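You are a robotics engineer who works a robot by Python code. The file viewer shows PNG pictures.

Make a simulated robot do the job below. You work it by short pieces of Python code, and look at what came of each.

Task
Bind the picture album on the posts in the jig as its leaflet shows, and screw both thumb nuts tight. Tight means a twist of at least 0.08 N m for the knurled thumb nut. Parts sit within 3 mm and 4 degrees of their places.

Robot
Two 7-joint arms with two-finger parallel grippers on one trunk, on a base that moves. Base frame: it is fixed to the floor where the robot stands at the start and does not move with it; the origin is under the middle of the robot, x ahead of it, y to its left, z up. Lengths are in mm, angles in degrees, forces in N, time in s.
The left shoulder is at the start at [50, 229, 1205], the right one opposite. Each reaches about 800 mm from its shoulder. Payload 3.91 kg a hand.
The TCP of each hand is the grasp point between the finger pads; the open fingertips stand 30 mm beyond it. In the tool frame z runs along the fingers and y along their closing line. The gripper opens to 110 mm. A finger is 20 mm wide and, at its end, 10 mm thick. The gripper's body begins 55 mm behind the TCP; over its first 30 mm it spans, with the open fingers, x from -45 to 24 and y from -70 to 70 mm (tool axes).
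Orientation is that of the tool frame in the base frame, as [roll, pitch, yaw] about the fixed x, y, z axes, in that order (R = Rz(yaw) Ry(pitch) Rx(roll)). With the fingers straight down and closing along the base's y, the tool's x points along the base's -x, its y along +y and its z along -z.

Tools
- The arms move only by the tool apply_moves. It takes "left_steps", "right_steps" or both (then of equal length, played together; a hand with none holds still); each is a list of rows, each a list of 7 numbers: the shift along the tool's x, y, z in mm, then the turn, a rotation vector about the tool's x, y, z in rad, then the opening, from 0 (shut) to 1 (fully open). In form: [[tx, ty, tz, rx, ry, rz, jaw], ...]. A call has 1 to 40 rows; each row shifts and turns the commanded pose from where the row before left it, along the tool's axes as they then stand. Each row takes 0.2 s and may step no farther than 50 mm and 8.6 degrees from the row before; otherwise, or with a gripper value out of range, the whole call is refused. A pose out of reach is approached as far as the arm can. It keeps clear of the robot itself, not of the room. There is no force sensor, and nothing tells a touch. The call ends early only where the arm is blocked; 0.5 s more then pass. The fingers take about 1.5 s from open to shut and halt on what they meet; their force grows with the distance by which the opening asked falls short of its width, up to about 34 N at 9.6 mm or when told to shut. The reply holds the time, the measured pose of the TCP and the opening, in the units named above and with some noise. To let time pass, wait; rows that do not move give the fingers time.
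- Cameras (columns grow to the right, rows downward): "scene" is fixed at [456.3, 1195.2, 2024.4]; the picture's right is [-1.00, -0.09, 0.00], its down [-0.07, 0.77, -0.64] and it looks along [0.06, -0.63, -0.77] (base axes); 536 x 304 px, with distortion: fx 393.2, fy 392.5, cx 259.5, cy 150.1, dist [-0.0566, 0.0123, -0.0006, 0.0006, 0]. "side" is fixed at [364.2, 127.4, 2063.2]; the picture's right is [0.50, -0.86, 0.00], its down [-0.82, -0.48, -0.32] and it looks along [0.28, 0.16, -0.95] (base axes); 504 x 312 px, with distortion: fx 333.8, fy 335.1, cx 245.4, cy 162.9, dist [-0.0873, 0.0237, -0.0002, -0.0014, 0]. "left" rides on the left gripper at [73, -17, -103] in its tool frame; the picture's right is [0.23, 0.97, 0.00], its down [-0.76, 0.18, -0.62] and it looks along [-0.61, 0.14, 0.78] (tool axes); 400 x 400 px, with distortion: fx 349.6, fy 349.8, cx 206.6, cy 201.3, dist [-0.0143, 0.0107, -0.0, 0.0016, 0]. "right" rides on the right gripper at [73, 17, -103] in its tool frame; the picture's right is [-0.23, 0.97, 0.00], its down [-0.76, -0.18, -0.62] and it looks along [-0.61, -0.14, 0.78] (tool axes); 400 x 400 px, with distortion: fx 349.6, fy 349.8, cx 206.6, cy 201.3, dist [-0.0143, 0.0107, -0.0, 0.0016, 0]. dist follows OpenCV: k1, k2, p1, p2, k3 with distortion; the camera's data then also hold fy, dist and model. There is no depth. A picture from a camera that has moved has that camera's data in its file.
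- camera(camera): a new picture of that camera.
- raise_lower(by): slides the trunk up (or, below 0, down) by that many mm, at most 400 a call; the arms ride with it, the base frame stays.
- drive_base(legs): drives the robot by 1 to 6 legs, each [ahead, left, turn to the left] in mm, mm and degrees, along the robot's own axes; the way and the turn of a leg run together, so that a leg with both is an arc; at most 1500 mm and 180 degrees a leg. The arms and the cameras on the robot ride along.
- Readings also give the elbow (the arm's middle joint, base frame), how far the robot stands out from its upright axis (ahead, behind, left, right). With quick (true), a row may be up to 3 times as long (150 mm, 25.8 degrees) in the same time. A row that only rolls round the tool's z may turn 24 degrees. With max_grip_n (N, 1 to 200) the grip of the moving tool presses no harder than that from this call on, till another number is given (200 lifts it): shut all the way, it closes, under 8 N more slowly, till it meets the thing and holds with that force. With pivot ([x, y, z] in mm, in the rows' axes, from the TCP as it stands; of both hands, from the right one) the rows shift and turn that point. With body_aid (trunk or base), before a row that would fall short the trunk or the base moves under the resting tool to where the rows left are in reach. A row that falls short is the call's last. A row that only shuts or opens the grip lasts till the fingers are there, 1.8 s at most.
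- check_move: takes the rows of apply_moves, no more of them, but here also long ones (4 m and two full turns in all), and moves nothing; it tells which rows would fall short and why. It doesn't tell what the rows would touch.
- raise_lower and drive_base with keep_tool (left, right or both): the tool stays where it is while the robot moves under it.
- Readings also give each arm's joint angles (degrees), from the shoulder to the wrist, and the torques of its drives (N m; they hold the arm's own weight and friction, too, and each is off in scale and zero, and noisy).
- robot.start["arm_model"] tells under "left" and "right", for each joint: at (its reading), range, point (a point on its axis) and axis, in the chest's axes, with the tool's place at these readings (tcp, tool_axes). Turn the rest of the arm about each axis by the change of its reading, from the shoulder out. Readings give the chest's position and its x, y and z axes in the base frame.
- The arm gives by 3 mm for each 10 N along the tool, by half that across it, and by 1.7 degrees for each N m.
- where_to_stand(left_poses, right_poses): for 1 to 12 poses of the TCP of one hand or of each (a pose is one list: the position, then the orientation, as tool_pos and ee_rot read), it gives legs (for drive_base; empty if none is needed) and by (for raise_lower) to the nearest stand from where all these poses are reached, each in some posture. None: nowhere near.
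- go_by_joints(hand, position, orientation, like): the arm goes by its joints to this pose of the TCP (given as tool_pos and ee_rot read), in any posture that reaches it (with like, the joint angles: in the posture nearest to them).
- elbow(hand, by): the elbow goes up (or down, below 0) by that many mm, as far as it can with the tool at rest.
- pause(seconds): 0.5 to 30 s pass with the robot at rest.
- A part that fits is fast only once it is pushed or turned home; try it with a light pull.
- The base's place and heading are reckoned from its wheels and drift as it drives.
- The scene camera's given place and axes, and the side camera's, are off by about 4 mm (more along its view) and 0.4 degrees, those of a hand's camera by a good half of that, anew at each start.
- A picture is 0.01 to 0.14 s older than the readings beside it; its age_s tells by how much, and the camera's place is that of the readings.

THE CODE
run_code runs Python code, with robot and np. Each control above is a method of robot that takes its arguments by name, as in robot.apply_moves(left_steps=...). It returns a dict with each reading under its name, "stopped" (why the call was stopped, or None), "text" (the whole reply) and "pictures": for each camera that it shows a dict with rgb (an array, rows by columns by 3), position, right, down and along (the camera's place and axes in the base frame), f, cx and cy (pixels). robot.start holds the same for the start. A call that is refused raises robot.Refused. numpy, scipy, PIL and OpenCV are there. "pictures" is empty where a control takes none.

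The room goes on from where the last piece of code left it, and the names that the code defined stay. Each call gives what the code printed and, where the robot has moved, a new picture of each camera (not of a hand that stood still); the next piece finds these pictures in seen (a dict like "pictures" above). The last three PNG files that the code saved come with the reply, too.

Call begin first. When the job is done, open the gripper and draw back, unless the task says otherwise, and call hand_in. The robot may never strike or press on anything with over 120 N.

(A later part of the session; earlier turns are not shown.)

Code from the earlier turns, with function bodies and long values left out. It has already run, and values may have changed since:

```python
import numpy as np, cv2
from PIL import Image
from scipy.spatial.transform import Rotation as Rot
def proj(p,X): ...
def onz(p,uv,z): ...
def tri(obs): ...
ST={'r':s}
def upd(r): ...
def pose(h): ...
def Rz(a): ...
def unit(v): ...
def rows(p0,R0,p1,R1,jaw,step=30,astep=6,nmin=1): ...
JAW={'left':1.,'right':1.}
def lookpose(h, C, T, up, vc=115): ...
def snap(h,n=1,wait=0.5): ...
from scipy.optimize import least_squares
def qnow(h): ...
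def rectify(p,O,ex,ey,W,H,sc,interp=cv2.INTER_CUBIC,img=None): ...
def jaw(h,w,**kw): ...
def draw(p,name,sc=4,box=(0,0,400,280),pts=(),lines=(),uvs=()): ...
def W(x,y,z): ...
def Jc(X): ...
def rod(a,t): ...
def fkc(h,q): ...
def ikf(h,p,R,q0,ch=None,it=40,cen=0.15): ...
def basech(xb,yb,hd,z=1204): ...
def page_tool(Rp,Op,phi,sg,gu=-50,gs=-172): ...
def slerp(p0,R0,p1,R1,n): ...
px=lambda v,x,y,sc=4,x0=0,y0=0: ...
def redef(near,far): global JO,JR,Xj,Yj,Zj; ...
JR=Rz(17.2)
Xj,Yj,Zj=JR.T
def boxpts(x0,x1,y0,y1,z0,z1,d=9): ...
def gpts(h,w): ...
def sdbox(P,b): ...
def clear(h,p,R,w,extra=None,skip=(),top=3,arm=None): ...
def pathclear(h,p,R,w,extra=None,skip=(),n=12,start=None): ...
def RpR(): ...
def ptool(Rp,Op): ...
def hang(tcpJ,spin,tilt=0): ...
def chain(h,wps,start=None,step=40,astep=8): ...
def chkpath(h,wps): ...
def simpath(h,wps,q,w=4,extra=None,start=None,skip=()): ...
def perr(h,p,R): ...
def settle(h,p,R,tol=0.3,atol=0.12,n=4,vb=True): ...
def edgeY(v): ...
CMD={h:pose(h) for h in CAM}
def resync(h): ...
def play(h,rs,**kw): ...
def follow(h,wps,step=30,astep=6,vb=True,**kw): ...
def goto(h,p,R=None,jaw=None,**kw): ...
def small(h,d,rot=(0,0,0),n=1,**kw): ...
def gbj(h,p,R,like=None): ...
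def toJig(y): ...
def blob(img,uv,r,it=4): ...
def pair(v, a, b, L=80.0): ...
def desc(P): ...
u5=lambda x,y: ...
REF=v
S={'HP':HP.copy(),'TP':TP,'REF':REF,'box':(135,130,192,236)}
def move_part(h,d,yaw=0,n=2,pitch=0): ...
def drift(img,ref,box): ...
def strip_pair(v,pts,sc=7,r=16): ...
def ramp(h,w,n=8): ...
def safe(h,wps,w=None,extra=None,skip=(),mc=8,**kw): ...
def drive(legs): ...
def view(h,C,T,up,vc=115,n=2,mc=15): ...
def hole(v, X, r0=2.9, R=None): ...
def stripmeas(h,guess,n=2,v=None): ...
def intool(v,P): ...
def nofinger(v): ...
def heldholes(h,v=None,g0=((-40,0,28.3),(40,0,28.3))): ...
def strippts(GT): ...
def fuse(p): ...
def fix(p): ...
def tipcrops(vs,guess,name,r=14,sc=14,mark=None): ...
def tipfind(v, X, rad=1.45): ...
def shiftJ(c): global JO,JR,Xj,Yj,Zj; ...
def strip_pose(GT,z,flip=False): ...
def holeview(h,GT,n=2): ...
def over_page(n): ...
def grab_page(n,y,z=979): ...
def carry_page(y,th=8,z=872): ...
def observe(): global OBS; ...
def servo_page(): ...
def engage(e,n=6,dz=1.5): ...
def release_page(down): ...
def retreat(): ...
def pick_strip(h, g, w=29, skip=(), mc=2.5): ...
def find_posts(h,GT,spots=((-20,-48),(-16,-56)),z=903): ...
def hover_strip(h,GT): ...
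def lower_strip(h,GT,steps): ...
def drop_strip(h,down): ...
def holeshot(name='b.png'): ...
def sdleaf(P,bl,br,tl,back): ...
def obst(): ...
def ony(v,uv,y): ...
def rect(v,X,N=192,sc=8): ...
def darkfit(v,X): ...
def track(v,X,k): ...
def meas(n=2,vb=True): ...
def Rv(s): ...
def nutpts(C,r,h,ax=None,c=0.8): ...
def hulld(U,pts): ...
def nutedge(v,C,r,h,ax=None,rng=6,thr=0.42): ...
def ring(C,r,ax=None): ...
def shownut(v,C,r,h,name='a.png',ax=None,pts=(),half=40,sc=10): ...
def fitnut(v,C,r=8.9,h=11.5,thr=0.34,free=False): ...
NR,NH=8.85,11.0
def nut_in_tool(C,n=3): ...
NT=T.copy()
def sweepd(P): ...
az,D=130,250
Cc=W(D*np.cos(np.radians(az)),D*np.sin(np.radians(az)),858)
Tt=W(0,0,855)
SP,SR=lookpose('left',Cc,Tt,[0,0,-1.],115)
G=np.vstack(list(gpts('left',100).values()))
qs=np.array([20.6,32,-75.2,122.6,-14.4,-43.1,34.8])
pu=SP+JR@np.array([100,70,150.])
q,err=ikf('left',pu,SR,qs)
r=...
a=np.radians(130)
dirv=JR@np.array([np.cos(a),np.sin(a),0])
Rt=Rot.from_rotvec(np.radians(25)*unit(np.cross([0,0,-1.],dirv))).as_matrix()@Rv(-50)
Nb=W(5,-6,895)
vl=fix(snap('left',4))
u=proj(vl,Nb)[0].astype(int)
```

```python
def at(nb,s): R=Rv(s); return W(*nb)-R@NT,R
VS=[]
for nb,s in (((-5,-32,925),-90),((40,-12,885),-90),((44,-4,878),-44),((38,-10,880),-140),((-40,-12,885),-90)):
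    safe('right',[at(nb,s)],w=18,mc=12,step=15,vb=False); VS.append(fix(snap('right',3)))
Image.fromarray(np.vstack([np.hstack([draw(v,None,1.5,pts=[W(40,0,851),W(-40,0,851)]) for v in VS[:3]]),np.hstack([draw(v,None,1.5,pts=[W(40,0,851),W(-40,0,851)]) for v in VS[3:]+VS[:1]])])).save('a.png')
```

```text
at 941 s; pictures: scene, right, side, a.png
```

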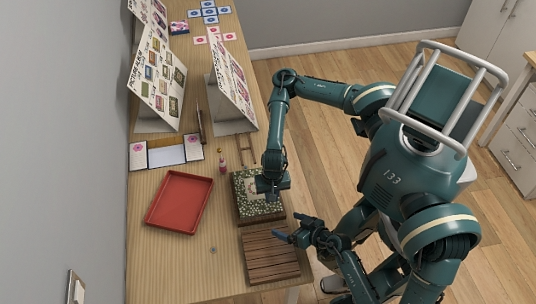

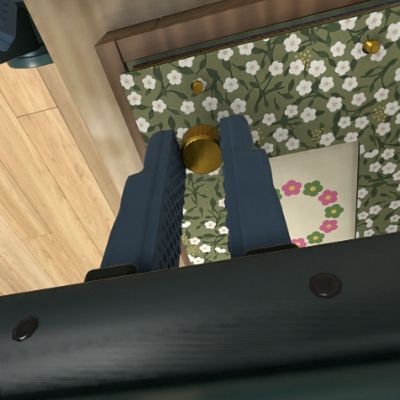

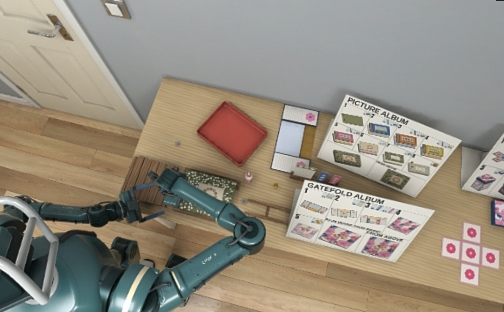

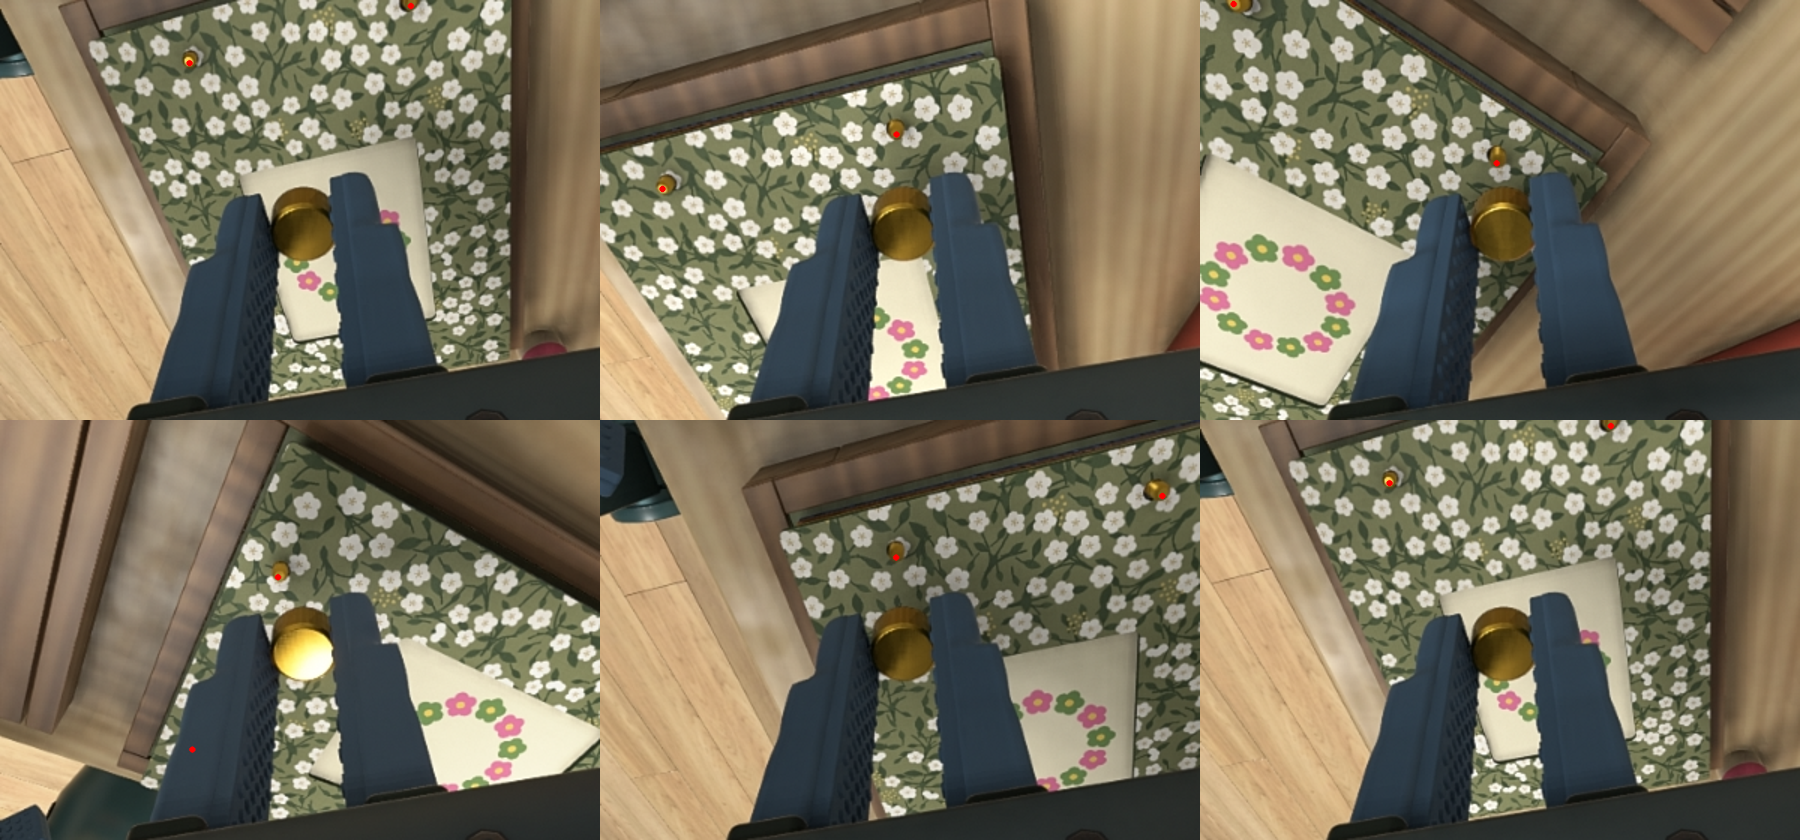

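```python
OSC=4; OX0,OY0,OW,OH=-76,-110,152*4,126*4
PL=[845.2,0.0]
def cov(xy,pl=None):
    pl=PL if pl is None else pl; xy=np.atleast_2d(xy); return JO_+np.c_[xy,pl[0]+pl[1]*xy[:,1]]@JR.T
JO_=W(0,0,0)
def handmask(v,nut=True):
    m=np.full((400,400),255,np.uint8); w=v['w']
    for sg in (1,-1):
        for P in (boxpts(-11,11,*sorted((sg*(w/2-1),sg*(w/2+11))),-5,31,10),boxpts(-12,12,*sorted((sg*(w/2-1),sg*(w/2+17))),-55,12,10)):
            U=proj(v,P@v['tR'].T+v['tp']); U=U[(np.abs(U-200)<500).all(1)]; cv2.fillConvexPoly(m,cv2.convexHull(U.astype(np.int32)),0)
    if nut: U=proj(v,nutpts(v['tp']+v['tR']@NT,NR+.5,NH)); cv2.fillConvexPoly(m,cv2.convexHull(U.astype(np.int32)),0)
    cv2.fillConvexPoly(m,np.array([[0,275],[400,215],[400,400],[0,400]],np.int32),0); m[:2]=0; m[:,:2]=0; m[:,-2:]=0
    return cv2.erode(m,np.ones((5,5),np.uint8))
gx_,gy_=np.meshgrid(OX0+np.arange(OW)/OSC,OY0+np.arange(OH)/OSC)
COVM=(abs(gx_)<73)&(gy_<12)&~((abs(gx_)<39)&(gy_<-57))
BLOCK={-40:7,40:7}
def ortho(v,nut=True):
    O=cov([OX0,OY0])[0]; ey=Yj+PL[1]*np.array([0,0,1.])
    g=np.asarray(v['rgb'],np.float32).mean(2); im=rectify(v,O,Xj,ey,OW,OH,OSC,img=g)
    m=(rectify(v,O,Xj,ey,OW,OH,OSC,interp=cv2.INTER_NEAREST,img=handmask(v,nut))>0)&COVM
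    for x,r in BLOCK.items(): m&=np.hypot(gx_-x,gy_)>r
    return im,m
HP_=18
def matches(v,ref,refm,feat,nut=True,sr=12):
    im,m=ortho(v,nut); me=cv2.erode(m.astype(np.uint8),np.ones((2*HP_+5,2*HP_+5),np.uint8))>0; out=[]; q=lambda a,b,c:0.5*(a-c)/(a-2*b+c)
    pad=cv2.copyMakeBorder(im,sr,sr,sr,sr,cv2.BORDER_REPLICATE)
    for k,(i,j) in enumerate(feat):
        if not me[j,i]: continue
        r=cv2.matchTemplate(pad[j-HP_:j+HP_+1+2*sr,i-HP_:i+HP_+1+2*sr],ref[j-HP_:j+HP_+1,i-HP_:i+HP_+1],cv2.TM_CCOEFF_NORMED); b,a=np.unravel_index(r.argmax(),r.shape)
        if r[b,a]<0.88 or not(0<a<2*sr and 0<b<2*sr): continue
        xy=[OX0+(i+a-sr+q(*r[b,a-1:a+2]))/OSC,OY0+(j+b-sr+q(*r[b-1:b+2,a]))/OSC]; out.append((k,proj(v,cov(xy))[0]))
    return out
def moved(v,x):
    q=dict(v); Q=Rot.from_rotvec(np.radians(x[3:])).as_matrix(); c=v['tp']
    for k in ('right','down','along'): q[k]=Q@np.array(v[k])
    q['position']=c+x[:3]+Q@(np.array(v['position'])-c); q['tp']=c+x[:3]; q['tR']=Q@v['tR']; return q
def feats(ref,refm):
    me=cv2.erode(refm.astype(np.uint8),np.ones((2*HP_+1,2*HP_+1),np.uint8)); me[:HP_+1]=0;me[-HP_-1:]=0;me[:,:HP_+1]=0;me[:,-HP_-1:]=0
    return cv2.goodFeaturesToTrack(ref,400,0.08,18,mask=me,blockSize=21)[:,0].astype(int)
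fxy=lambda F:np.c_[OX0+F[:,0]/OSC,OY0+F[:,1]/OSC]
def mosaic(vs):
    A=np.zeros((OH,OW),np.float32); Wt=np.zeros_like(A)
    for v in vs:
        im,m=ortho(v); w=np.minimum(cv2.distanceTransform(m.astype(np.uint8),cv2.DIST_L2,3),12)/(v['position'][2]-845)**4*1e8; A+=im*w; Wt+=w
    return (A/np.maximum(Wt,1e-9)).astype(np.float32),Wt>0
def register(v,nut=True,its=2,vb=False):
    v0=v
    for it in range(its):
        M=matches(v,REF,REFM,FE,nut)
        if len(M)<6: raise RuntimeError(f'only {len(M)} matches')
        P=cov(fxy(FE[[k for k,_ in M]])); U=np.array([u for _,u in M])
        f=least_squares(lambda x:np.r_[(proj(moved(v0,x),P)-U).ravel()/.15,x[:3]/.8,x[3:]/.15],np.zeros(6),loss='soft_l1'); v=moved(v0,f.x)
    v['nm']=len(M)
    if vb: print('reg',len(M),f.x.round(2).tolist(),'rms',(np.sqrt(np.mean(f.fun[:-6]**2))*.15).round(3))
    return v
REF,REFM=mosaic(VS[:1]); FE=feats(REF,REFM); VR=[register(v,vb=True) for v in VS]
REF,REFM=mosaic(VR); FE=feats(REF,REFM); print(len(FE))
for rep in range(2):
    MM=[matches(v,REF,REFM,FE) for v in VR]; n=len(VS); XY0=fxy(FE)
    def res(x):
        xy=XY0+x[6*n+2:].reshape(-1,2); pl=[845.2+x[6*n],x[6*n+1]/100]; out=[]
        for a,(v,M) in enumerate(zip(VS,MM)):
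            xv=x[6*a:6*a+6]; out+=[(proj(moved(v,xv),cov(xy[[k for k,_ in M]],pl))-np.array([u for _,u in M])).ravel()/.15,xv[:3]/.5,xv[3:]/.12]
        return np.concatenate(out+[x[6*n+2:]/5])
    f=least_squares(res,np.zeros(6*n+2+2*len(FE)),loss='soft_l1',max_nfev=12)
    PL[:]=[845.2+f.x[6*n],f.x[6*n+1]/100]; VR=[moved(v,f.x[6*a:6*a+6]) for a,v in enumerate(VS)]; print(PL,[len(M) for M in MM],f.x[:6*n].reshape(n,6).round(2).tolist(),np.median(abs(f.fun))*.15)
    REF,REFM=mosaic(VR); FE=feats(REF,REFM)
VR=[register(v,vb=True) for v in VS]
im=cv2.cvtColor(np.clip(REF,0,255).astype(np.uint8),cv2.COLOR_GRAY2RGB)
for i,j in FE: cv2.circle(im,(int(i),int(j)),2,(255,0,0),-1)
Image.fromarray(im[::-1]).resize((OW*2,OH*2)).save('a.png')
g=np.array([W(-40,0,851),W(40,0,851)])
def tipc(v,X,half=12,sc=14,pts=()):
    u=proj(v,X)[0].astype(int); return draw(v,None,sc,(u[0]-half,u[1]-half,u[0]+half,u[1]+half),lines=[ring(X,1.5),ring(X-[0,0,1],2.5)],uvs=pts)
Image.fromarray(np.vstack([np.hstack([tipc(v,X,pts=[tipfind(v,X)]) for v in VR]) for X in g])).save('b.png')
```

```text
reg 151 [0.0, -0.0, 0.0, 0.0, 0.0, -0.0] rms 0.007
reg 55 [0.27, 1.06, 1.34, -0.01, -0.02, -0.05] rms 0.031
reg 55 [-0.01, 0.49, 0.65, 0.06, 0.03, 0.01] rms 0.035
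reg 39 [-0.54, 1.04, 0.23, -0.03, 0.1, -0.14] rms 0.049
reg 76 [-0.18, 0.34, 1.17, -0.0, 0.01, 0.07] rms 0.033
168
[np.float64(844.9709427483386), np.float64(0.0020930231403306875)] [140, 70, 58, 39, 79] [[0.0, -0.29, -0.78, -0.06, -0.04, 0.0], [0.25, 0.55, 0.66, 0.02, -0.02, -0.04], [0.1, 0.05, -0.06, 0.05, 0.03, 0.01], [-0.75, 0.59, -0.3, 0.02, 0.03, -0.07], [0.0, -0.07, 0.46, -0.01, 0.01, 0.06]] 0.007777599465583762
[np.float64(844.928951107854), np.float64(0.0018667209827663157)] [142, 69, 62, 36, 80] [[0.01, -0.25, -0.85, -0.09, -0.04, 0.0], [0.27, 0.55, 0.74, 0.05, -0.04, -0.04], [0.1, 0.05, -0.07, 0.05, 0.02, 0.01], [-0.72, 0.6, -0.15, 0.05, 0.06, -0.06], [0.01, -0.07, 0.47, -0.0, 0.02, 0.05]] 0.006939662582993833
reg 140 [-0.01, -0.26, -0.82, -0.08, -0.05, 0.0] rms 0.036
reg 69 [0.25, 0.57, 0.67, 0.01, -0.04, -0.04] rms 0.029
reg 60 [0.15, 0.04, -0.11, 0.04, 0.06, -0.0] rms 0.029
reg 36 [-0.74, 0.6, -0.26, 0.02, 0.03, -0.07] rms 0.036
reg 80 [0.02, -0.04, 0.45, -0.03, 0.02, 0.05] rms 0.028
at 941 s; pictures: a.png, b.png
```

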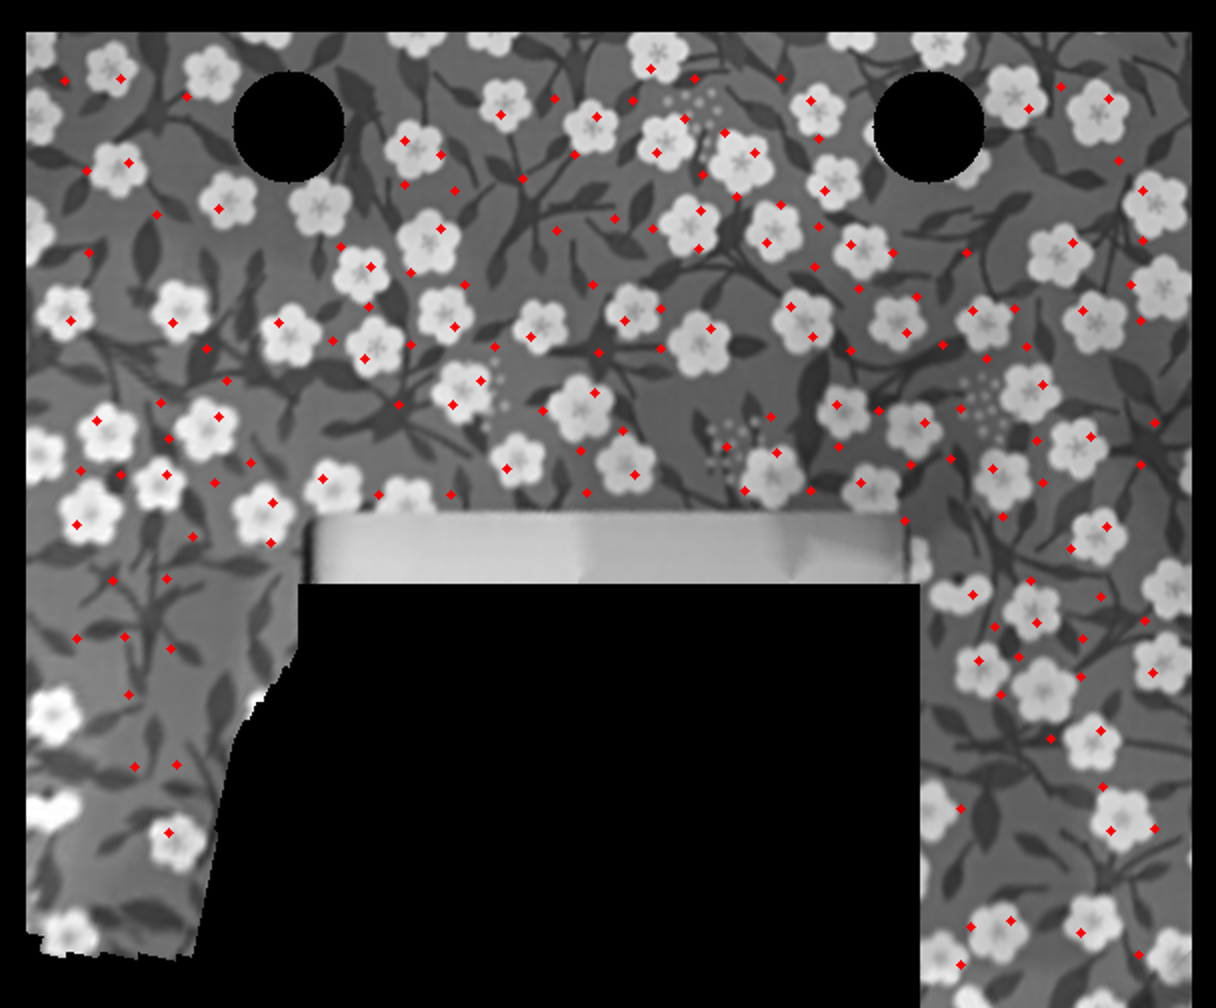

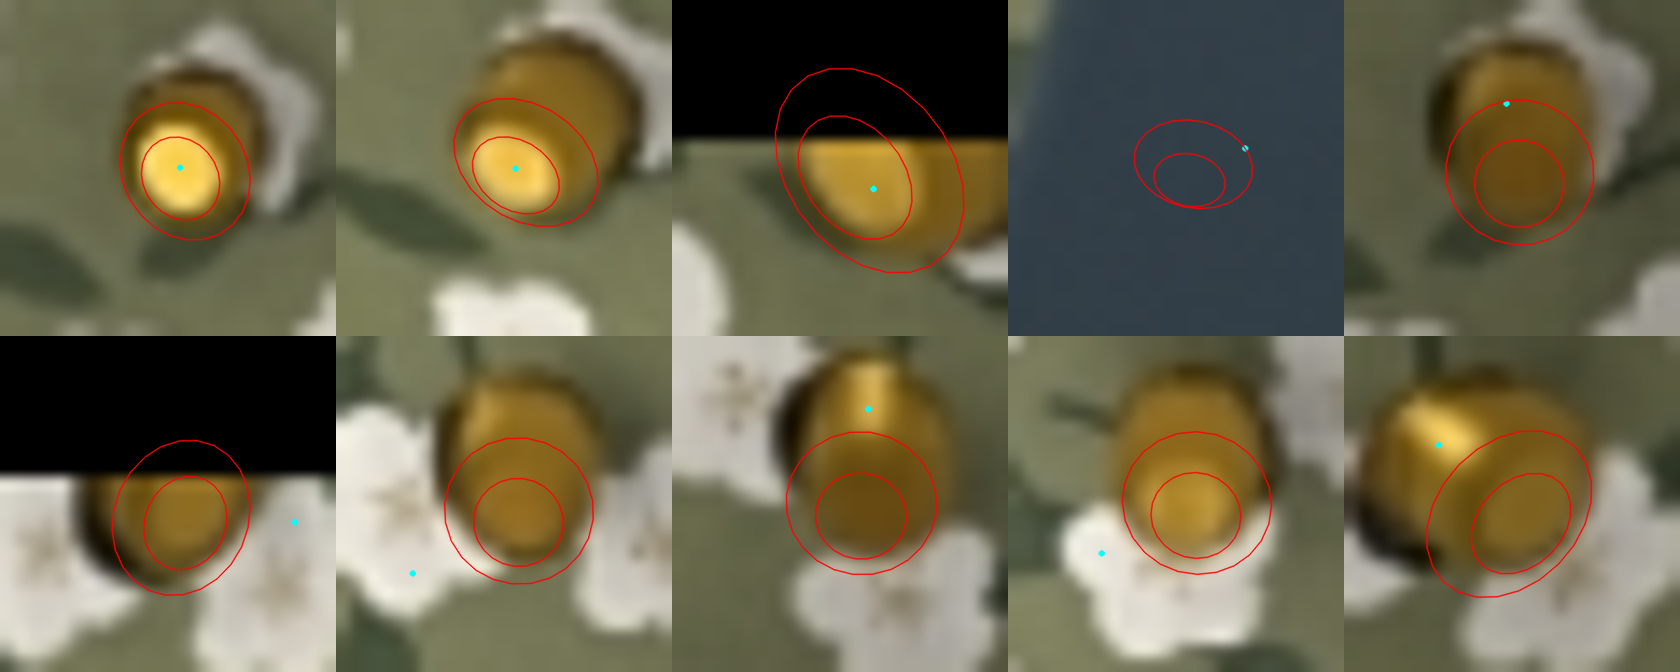

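```python
def pick(a,X,x,y):
    v=VR[a]; u=proj(v,X)[0].astype(int); return (v,(u[0]-12+(x%336+.5)/14-.5,u[1]-12+(y%336+.5)/14-.5))
for X,L in ((g[0],[(0,181,167),(1,515,169),(4,1519,178)]),(g[1],[(1,520,516),(2,865,512),(3,1193,512),(4,1516,522)])):
    t=tri([pick(a,X,x,y) for a,x,y in L]); print(t if not isinstance(t,np.ndarray) else Jc(t))
    print([Jc(onz(*pick(a,X,x,y),850.8)).round(2).tolist() for a,x,y in L])
```

```text
(array([471.8, 487.5, 851.1]), array([0.1, 0. , 0.1]))
[[-39.87, 0.33, 850.8], [-40.02, 0.15, 850.8], [-39.97, 0.11, 850.8]]
(array([547.9, 511.9, 850.8]), array([0.1, 0.1, 0.1, 0.1]))
[[40.1, 0.12, 850.8], [40.1, 0.12, 850.8], [39.99, 0.09, 850.8], [39.94, 0.0, 850.8]]
at 941 s; pictures: none, as the robot has not moved
```

```python
TIP={-40:np.array([-39.95,0.18,850.9]),40:np.array([40.04,0.08,850.9])}
def nutoff(x,nut=True,n=1,wait=0.5,vb=True):
    v=register(fix(snap('right',n,wait)),nut); S['vr']=v
    e=Jc(v['tp']+v['tR']@NT)-TIP[x]; tilt=np.degrees((JR.T@v['tR'][:,2])[:2])
    if vb: print('nut off',e.round(2).tolist(),'tilt',tilt.round(2).tolist(),'m',v['nm'],'cmd',(Jc(CMD['right'][0]+CMD['right'][1]@NT)-TIP[x]).round(1).tolist(),'q7',round(qnow('right')[6]))
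    return e
def side(x,name='a.png',n=3,sc=14,pts=(),lines=()):
    v=snap('left',n,0); q=dict(LREF); q['rgb']=v['rgb']; u=proj(q,W(x,0,853))[0].astype(int)
    im=draw(q,None,sc,(u[0]-30,u[1]-20,u[0]+30,u[1]+32),pts=pts,lines=lines)[::-1,::-1]
    if name: Image.fromarray(im).save(name)
    return im
LREF=fix(snap('left',4))
a0=side(40,None,pts=[W(*TIP[40])])
safe('right',[at((0,-5,885),-60),at((40,0,872),-44)],w=18,mc=10,step=15)
e=nutoff(40); small('right',(-e[0],-e[1],8-e[2]),n=4); e=nutoff(40)
nb=S['vr']['tp']+S['vr']['tR']@NT
a1=side(40,None,pts=[W(*TIP[40]),nb],lines=[ring(nb,NR),ring(nb+[0,0,NH],NR)])
Image.fromarray(np.hstack([a0,a1])).save('a.png')
```

```text
right J [ 40.1  -0.3 901.3] err [-0.1  0.1 -2. ] ang [-0.28, -0.01, 0.23] w 17.7 q [  81.   35.  -98.   97. -100.   78.  -74.]
nut off [0.68, 1.15, 18.61] tilt [0.0, -0.3] m 55 cmd [-0.0, -0.1, 21.1] q7 -74
nut off [0.07, 0.3, 8.36] tilt [0.03, -0.27] m 51 cmd [-0.7, -1.2, 10.5] q7 -74
at 946 s; pictures: scene, right, side, a.png
```

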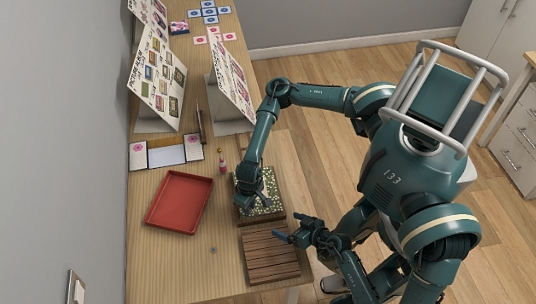

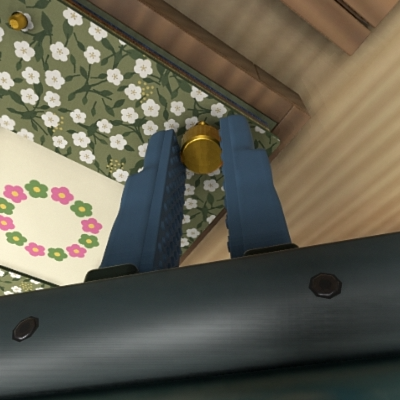

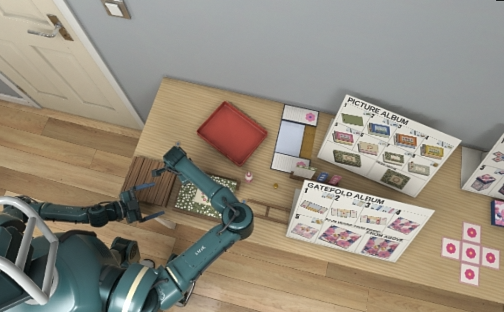

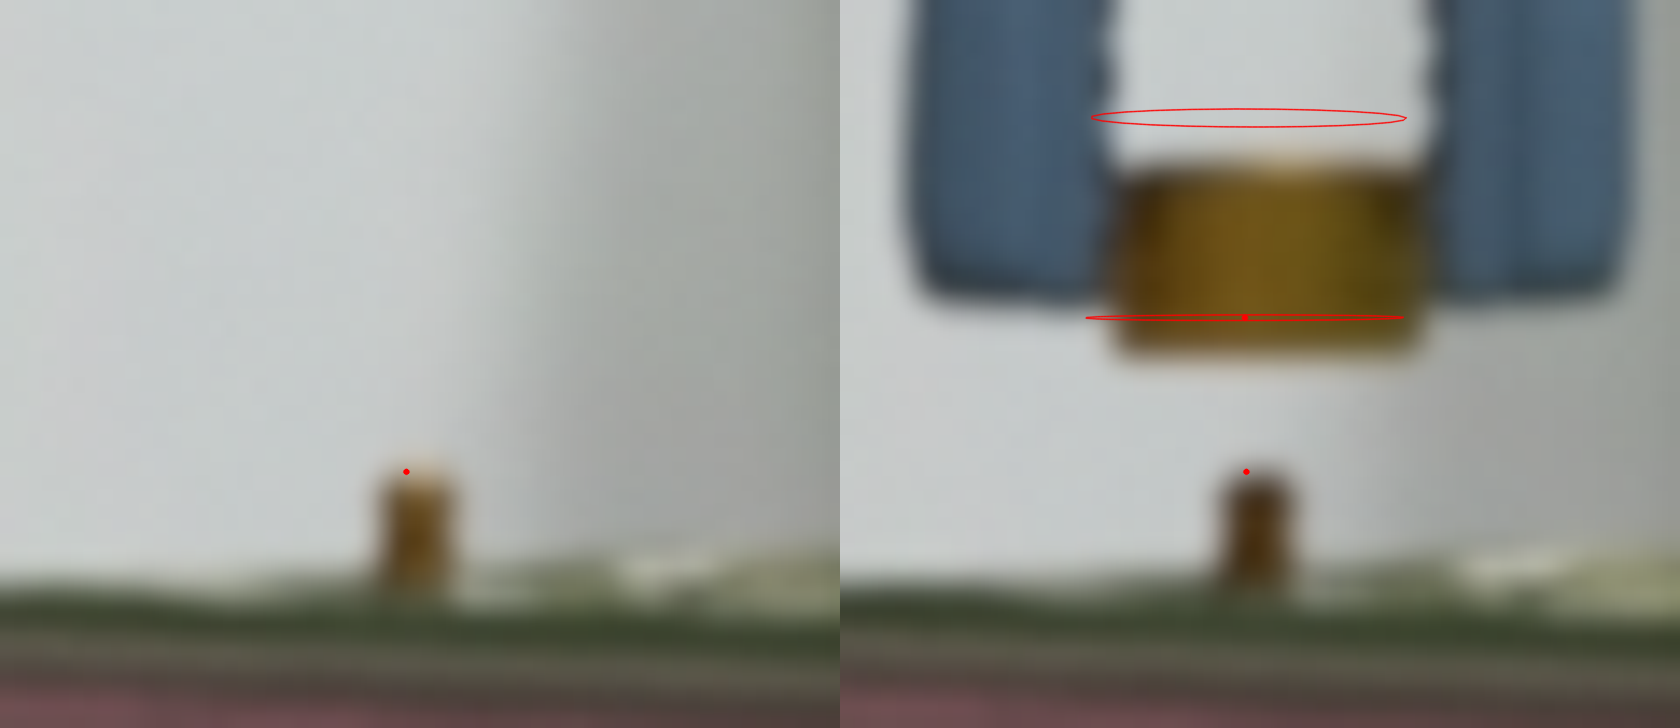

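```python
def siderect(x,n=3):
    v=snap('left',n,0); q=dict(LREF); q['rgb']=v['rgb']; X=W(*TIP[x]); d=X-LREF['position']; ex=unit(np.cross(d,[0,0,1.])); sc=10
    return rectify(q,X-25*ex+[0,0,30],ex,np.array([0,0,-1.]),500,400,sc,img=np.asarray(v['rgb'],np.float32)),JR.T@ex
def edges(pr):
    pr=cv2.GaussianBlur(pr[None].astype(np.float32),(0,0),2)[0]; return np.gradient(pr)
def sidemeas(x,zguess):
    im,ex=siderect(x); b=im[...,2]
    gp_=edges(b[325:340].mean(0)); pl=200+gp_[200:250].argmin(); pr=250+gp_[250:300].argmax(); pc=(pl+pr)/2
    gz=edges(b[:,int(pc)-8:int(pc)+9].mean(1)); tz=280+gz[280:320].argmin()
    r0=int(300-10*zguess); gz2=edges(b[:,int(pc)-60:int(pc)+61].mean(1)); nz=r0-20+gz2[r0-20:min(r0+35,tz-8)].argmax()
    gn=edges(b[nz-19:nz-10].mean(0)); nl=120+gn[120:200].argmin(); nr=300+gn[300:380].argmax()
    return dict(lat=((nl+nr)/2-pc)/10,gap=(tz-nz)/10,dia=(nr-nl)/10,post=(pr-pl)/10),ex,im
ims=[];DATA=[]
for s in (-44,-134,-224,30):
    p,R=CMD['right']; nb=p+R@NT; R1=Rv(s)
    cur=np.degrees(np.arctan2(*(JR.T@R[:,0])[1::-1]))-180
    s0=S.get('spin',-44); mids=[(nb-Rv(t)@NT,Rv(t)) for t in np.linspace(s0,s,4)[1:]]
    if s!=s0: safe('right',mids,w=18,mc=5,astep=8.5,vb=False)
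    S['spin']=s
    e=nutoff(40); m,ex,im=sidemeas(40,e[2]-2); ims.append(im); print(s,m,'pred lat',round(e@ex,2)); DATA.append((S['vr'],m,ex))
Image.fromarray(np.clip(np.vstack([np.hstack(ims[:2]),np.hstack(ims[2:])]),0,255).astype(np.uint8)).save('a.png')
```

```text
nut off [0.08, 0.33, 8.39] tilt [0.03, -0.27] m 51 cmd [-0.7, -1.2, 10.5] q7 -74
-44 {'lat': np.float64(0.2), 'gap': np.float64(6.8), 'dia': np.float64(17.2), 'post': np.float64(3.8)} pred lat -0.29
nut off [-0.91, 0.58, 7.56] tilt [-0.39, -0.05] m 30 cmd [-0.7, -1.2, 10.5] q7 15
-134 {'lat': np.float64(1.8), 'gap': np.float64(6.0), 'dia': np.float64(17.2), 'post': np.float64(3.8)} pred lat 0.22
nut off [-0.89, 0.37, 8.07] tilt [-0.21, -0.01] m 71 cmd [-0.7, -1.2, 10.5] q7 104
-224 {'lat': np.float64(0.25), 'gap': np.float64(6.8), 'dia': np.float64(17.1), 'post': np.float64(3.8)} pred lat 0.36
nut off [-0.43, 0.25, 8.54] tilt [0.16, -0.02] m 64 cmd [-0.7, -1.2, 10.5] q7 -147
30 {'lat': np.float64(-0.95), 'gap': np.float64(6.9), 'dia': np.float64(16.5), 'post': np.float64(3.8)} pred lat 0.12
at 960 s; pictures: scene, right, side, a.png
```

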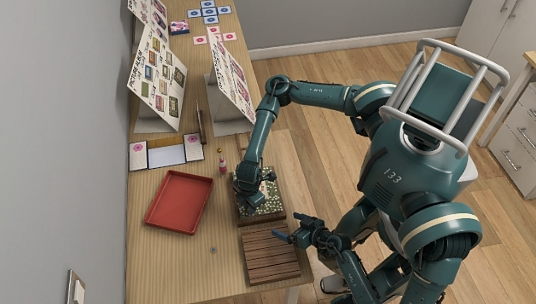

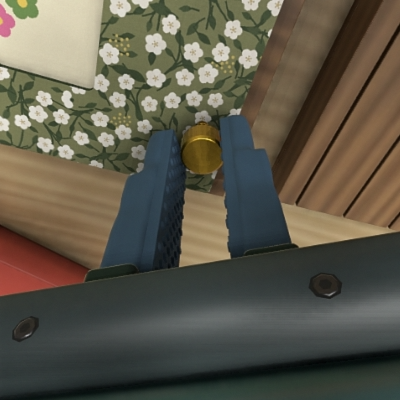

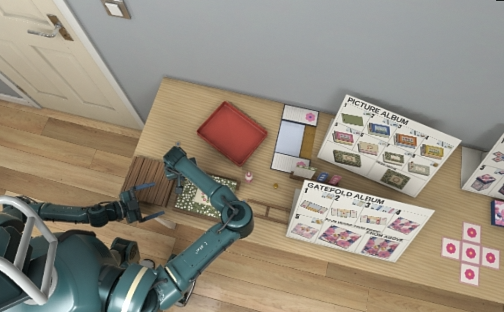

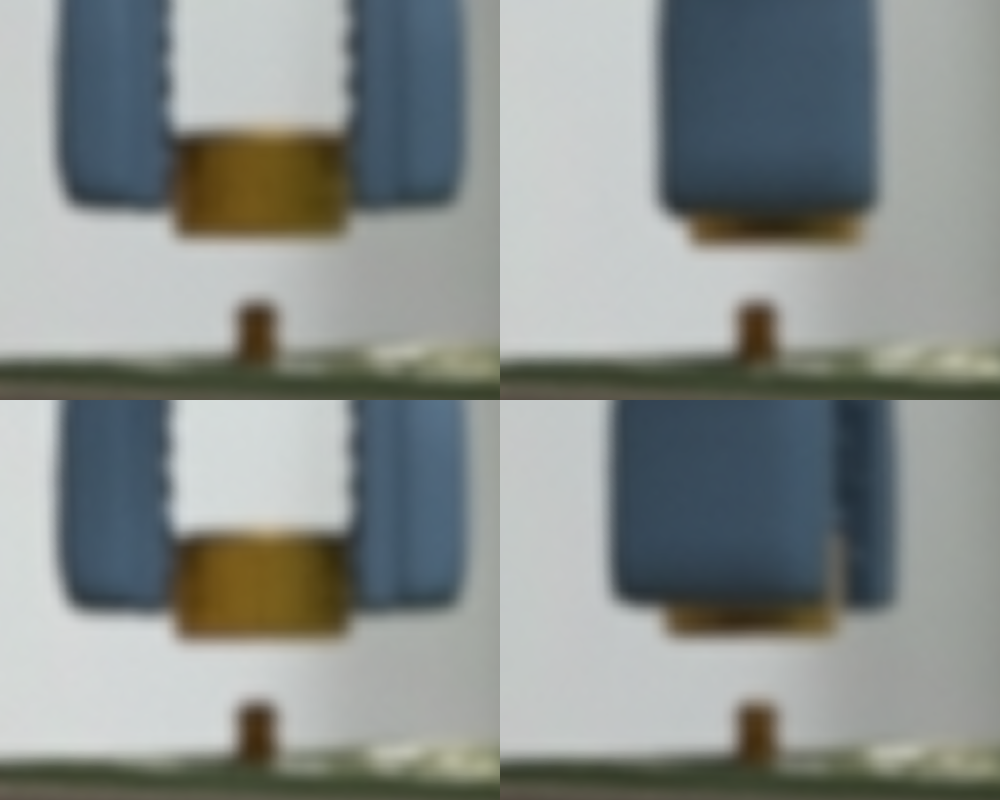

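```python
def solveNT(DATA,x):
    def res(u):
        o=[]
        for v,m,ex in DATA:
            e=Jc(v['tp']+v['tR']@u[:3])-TIP[x]; o+=[e@ex+u[3]-m['lat'],e[2]-(m['gap']-0.7)]
        return np.r_[o,u[3]*.3]
    f=least_squares(res,[0,0,33,0]); print(f.x.round(2).tolist(),f.fun.round(2).tolist()); return f.x[:3]
NT=solveNT(DATA,40); NR=9.0
def spin_to(s,dz=0,astep=8.5,dxy=(0,0),**kw):
    # turn about the nut's axis to spin s, rising by dz on the way
    p,R=CMD['right']; nb=p+R@NT; s0=S['spin']; n=max(1,int(np.ceil(abs(s-s0)/astep))); rs=[]
    for k in range(1,n+1):
        R1=Rz((s-s0)*k/n)@R; p1=nb+JR@np.array([dxy[0],dxy[1],dz])*k/n-R1@NT
        rs+=rows(pp,RR,p1,R1,JAW['right'],astep=9) if k>1 else rows(p,R,p1,R1,JAW['right'],astep=9); pp,RR=p1,R1
    r=play('right',rs,**kw); S['spin']=s
    if r.get('off'): raise RuntimeError('fell short')
    return r
spin_to(42)
e=nutoff(40); ims=[]
for i in range(10):
    bad=np.hypot(e[0],e[1])>0.45
    if e[2]<1.2 and not bad: break
    dz=-min(1.2,max(0,e[2]-0.7)) if (e[2]>2.5 or not bad) else (-0.5 if e[2]>1.3 else 1.5)
    small('right',(-0.55*e[0],-0.55*e[1],dz)); e=nutoff(40)
im,_=siderect(40); Image.fromarray(np.clip(im,0,255).astype(np.uint8)).resize((1000,800)).save('a.png')
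```

```text
[-0.98, -0.15, 33.5, 0.18] [-0.0, 0.08, -0.0, 0.05, -0.0, -0.25, -0.0, 0.12, 0.05]
nut off [0.77, 0.68, 5.97] tilt [0.16, -0.03] m 69 cmd [0.6, -0.8, 8.3] q7 -159
nut off [0.81, 0.65, 4.92] tilt [0.16, -0.03] m 66 cmd [0.2, -1.2, 7.1] q7 -159
nut off [-0.18, 0.82, 3.74] tilt [0.14, -0.02] m 67 cmd [-0.2, -1.5, 5.9] q7 -159
nut off [-0.38, -0.2, 2.63] tilt [0.16, -0.01] m 65 cmd [-0.1, -2.0, 4.7] q7 -159
nut off [-0.34, -0.07, 1.17] tilt [0.18, -0.0] m 65 cmd [0.1, -1.9, 3.5] q7 -159
at 965 s; pictures: scene, right, side, a.png
```

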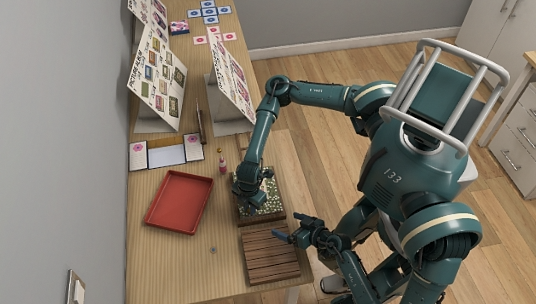

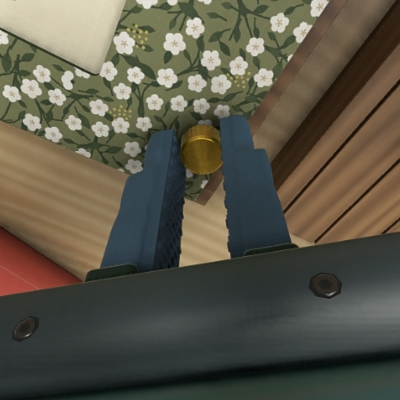

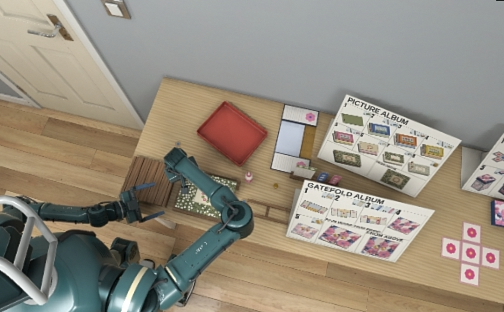

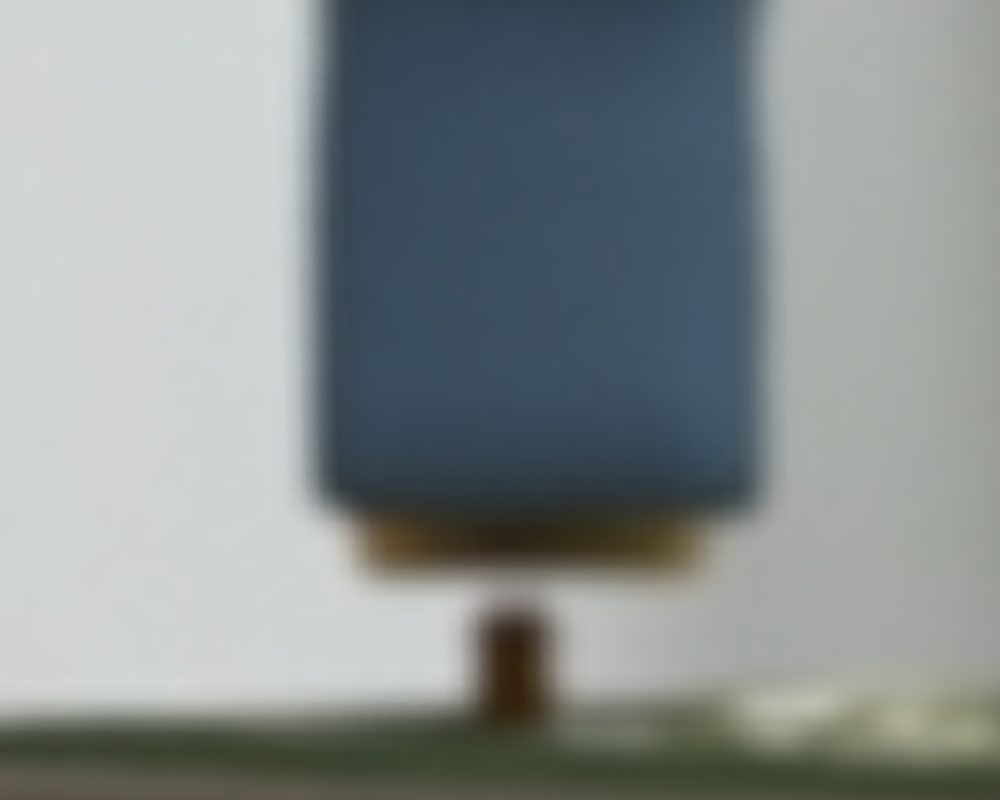

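```python
def tq(n=12):
    T=[]
    for i in range(n): T.append(upd(robot.pause(seconds=0.5))['right_joint torques'])
    return np.mean(T,0)
np.set_printoptions(precision=2,suppress=True)
r=robot.camera(camera='right'); print([k for k in r.keys()])
t0=tq(8); print(t0)
ims=[]
for k in range(6):
    small('right',(0.35*(k==0)-0.2*e[0]*(k>0),0.2*(k==0)-0.2*e[1]*(k>0),-0.9)); e=nutoff(40); print('    ',tq(3)-t0); ims.append(siderect(40)[0][150:,50:450])
Image.fromarray(np.clip(np.vstack([np.hstack(ims[:3]),np.hstack(ims[3:])]),0,255).astype(np.uint8)).save('a.png')
```

```text
['stopped', 'text', 'taken', 'pictures']
[14.41 -0.22  6.6   0.36 -0.02  0.03  0.03]
nut off [0.68, 0.2, 0.72] tilt [0.19, -0.01] m 65 cmd [0.4, -1.7, 2.6] q7 -159
     [-0.08 -0.03 -0.12  0.14 -0.03 -0.01 -0.  ]
nut off [0.64, 0.22, -0.45] tilt [0.18, -0.03] m 65 cmd [0.3, -1.7, 1.7] q7 -159
     [-0.06  0.05 -0.3  -0.25 -0.05  0.    0.01]
nut off [0.41, 0.48, -2.1] tilt [0.02, 0.05] m 65 cmd [0.2, -1.8, 0.8] q7 -160
     [ 1.36  1.46  0.26 -0.88 -0.5   0.27 -0.02]
nut off [0.4, 0.5, -2.13] tilt [0.08, -0.03] m 65 cmd [0.1, -1.9, -0.1] q7 -160
     [ 0.33  0.06  0.17  0.   -0.08  0.05  0.01]
nut off [0.41, 0.5, -2.12] tilt [0.12, 0.09] m 65 cmd [-0.0, -2.0, -1.0] q7 -160
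     [-0.02  1.55 -0.81 -0.44 -0.22  0.53  0.02]
nut off [0.42, 0.49, -2.13] tilt [0.06, 0.11] m 65 cmd [-0.1, -2.1, -1.9] q7 -160
     [-0.98  1.54 -1.54 -1.39 -0.6   0.22  0.01]
at 987 s; pictures: scene, right, side, a.png
```

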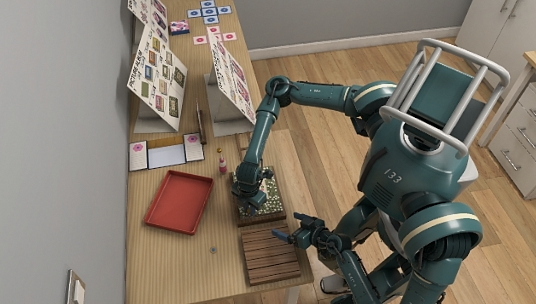

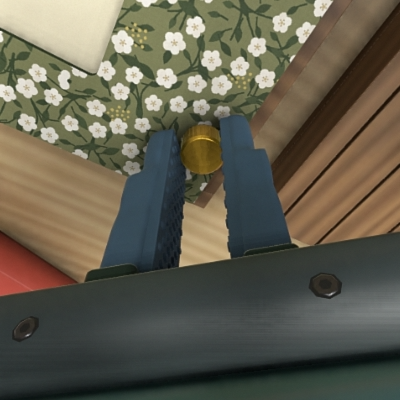

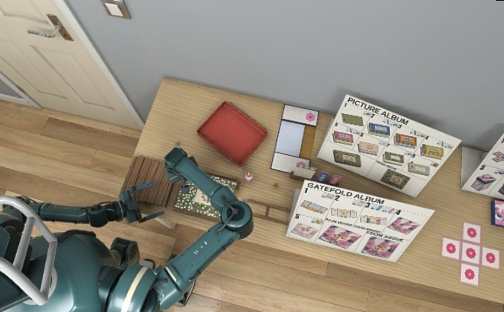

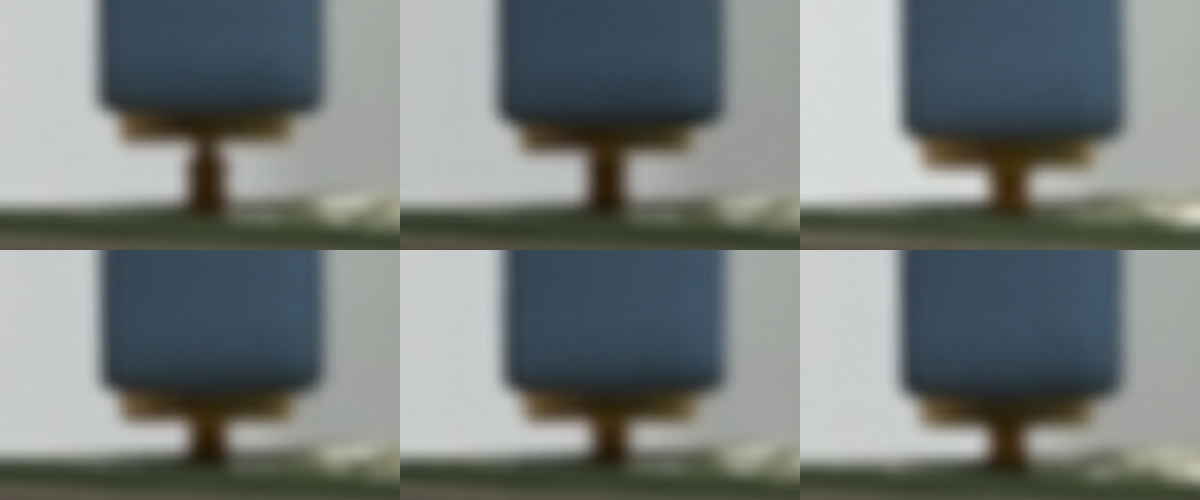

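```python
small('right',(0.3,0.5,0.6))
LOG=[]
for s in (0,-45,-90,-135):
    spin_to(s,dz=-0.15); e=nutoff(40); t=tq(4); print('    ',t-t0,ST['r']['right_gripper_width']); LOG.append((s,e,t))
im,_=siderect(40); Image.fromarray(np.clip(im,0,255).astype(np.uint8)).resize((1000,800)).save('a.png')
```

```text
nut off [0.32, 0.42, -2.04] tilt [0.06, 0.28] m 58 cmd [0.2, -1.6, -1.5] q7 -118
     [-0.16  1.24 -0.86 -0.06 -0.13  0.46  0.01] 17.7
nut off [0.32, 0.26, -2.38] tilt [-0.11, -0.08] m 44 cmd [0.2, -1.6, -1.6] q7 -73
     [-0.86  0.47 -0.92 -0.1  -0.13  0.01 -0.  ] 17.7
nut off [0.12, 0.21, -2.65] tilt [-0.2, 0.05] m 28 cmd [0.2, -1.6, -1.8] q7 -28
     [-1.27  0.23 -0.66  0.05 -0.07 -0.03 -0.01] 17.7
nut off [0.0, 0.4, -2.65] tilt [-0.01, 0.13] m 22 cmd [0.2, -1.6, -1.9] q7 16
     [-1.37  0.37 -0.97  0.45 -0.05 -0.02  0.01] 17.7
at 1006 s; pictures: scene, right, side, a.png
```

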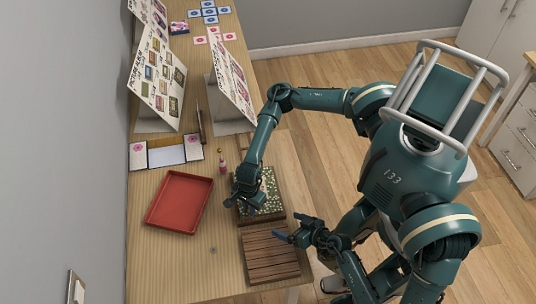

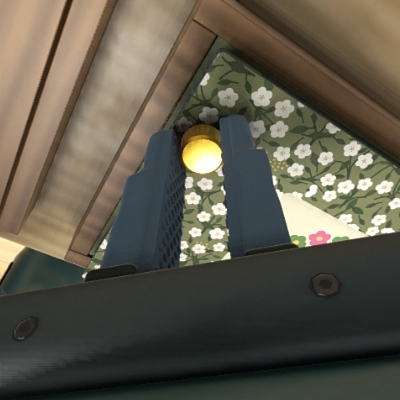

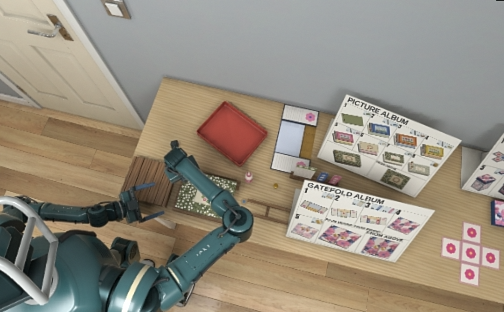

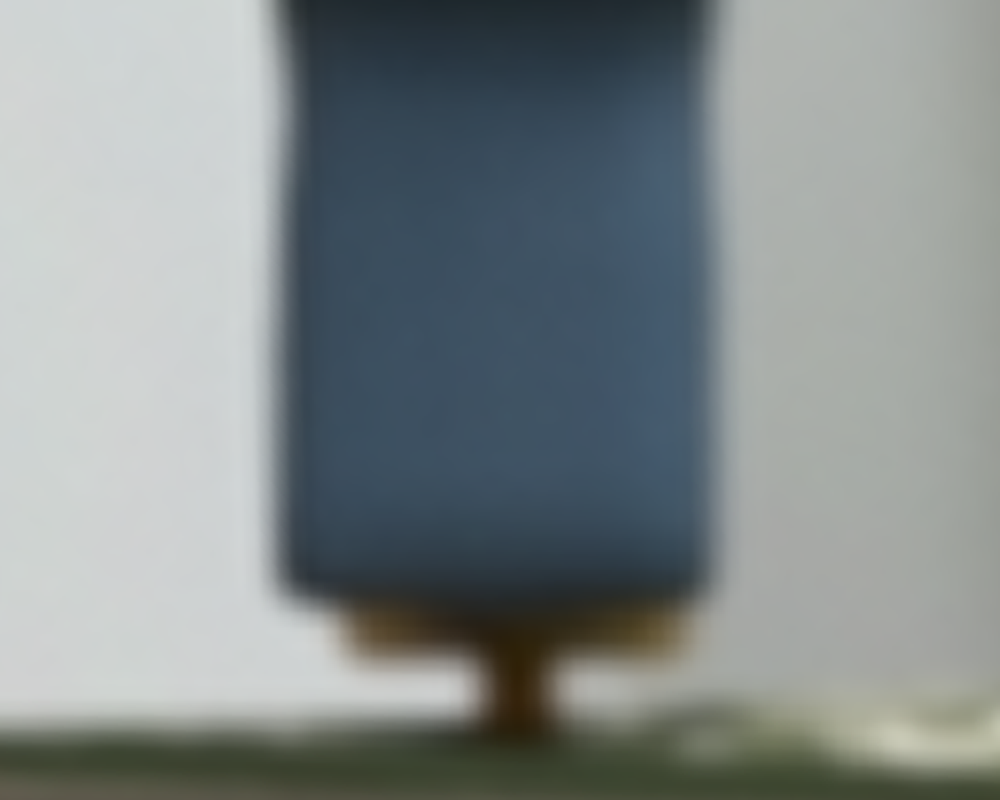

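```python
for s in (-180,-225,-280):
    spin_to(s,dz=0); e=nutoff(40); t=tq(4); print('    ',t-t0,ST['r']['right_gripper_width']); LOG.append((s,e,t))
print(ST['r']["right joints allow a turn about the tool's z of"])
im,_=siderect(40); Image.fromarray(np.clip(im,0,255).astype(np.uint8)).resize((1000,800)).save('a.png')
```

```text
nut off [0.05, 0.55, -2.74] tilt [-0.07, 0.05] m 44 cmd [0.2, -1.6, -1.9] q7 60
     [-1.02  0.66 -0.69  0.1  -0.38 -0.2   0.02] 17.7
nut off [0.14, 0.67, -2.87] tilt [-0.04, 0.15] m 66 cmd [0.2, -1.6, -1.9] q7 104
     [-0.14  0.4   0.07  1.15 -0.07 -0.05 -0.06] 17.7
nut off [0.34, 0.65, -2.97] tilt [0.04, 0.19] m 64 cmd [0.2, -1.6, -1.9] q7 159
     [-0.31  0.6  -0.21  1.42 -0.06  0.   -0.01] 17.7
Traceback (most recent call last):
  File "code133", line 4, in <module>
    print(ST['r']["right joints allow a turn about the tool's z of"])
          ~~~~~~~^^^^^^^^^^^^^^^^^^^^^^^^^^^^^^^^^^^^^^^^^^^^^^^^^^^
KeyError: "right joints allow a turn about the tool's z of"
at 1019 s; pictures: scene, right, side
```

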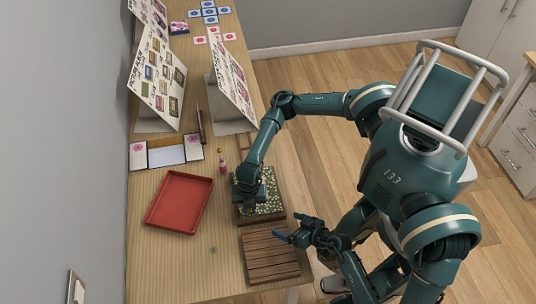

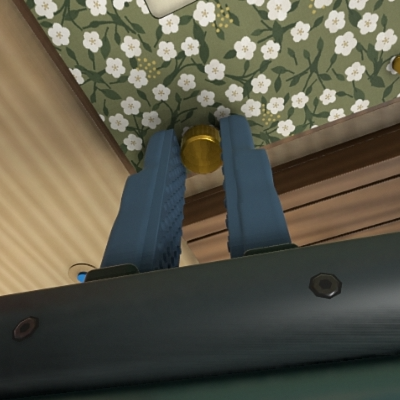

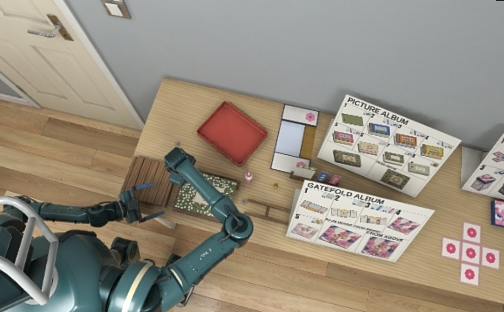

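```python
small('right',(0,0,3.4),n=3); e=nutoff(40); print('    ',tq(3)-t0)
if e[2]<-2.3:
    small('right',(0,0,-2.0),n=2); e=nutoff(40)
    jaw('right',28); upd(robot.pause(seconds=0.5)); e=nutoff(40)
    a1=siderect(40)[0]
    spin_to(-224); e=nutoff(40); a2=siderect(40)[0]
    Image.fromarray(np.clip(np.hstack([a1,a2]),0,255).astype(np.uint8)).resize((1500,600)).save('a.png')
```

```text
nut off [0.34, 0.59, -2.86] tilt [-0.12, -0.15] m 64 cmd [0.2, -1.6, 1.5] q7 158
     [ 1.95  0.73  1.62  0.77 -0.57 -0.28  0.02]
nut off [0.33, 0.64, -2.91] tilt [0.03, 0.07] m 64 cmd [0.2, -1.6, -0.5] q7 158
nut off [0.37, 0.62, -2.58] tilt [0.04, 0.19] m 61 cmd [0.2, -1.6, -0.5] q7 158
nut off [0.19, 0.45, -2.12] tilt [-0.03, -0.04] m 54 cmd [0.2, -1.6, -0.5] q7 103
at 1028 s; pictures: scene, right, side, a.png
```

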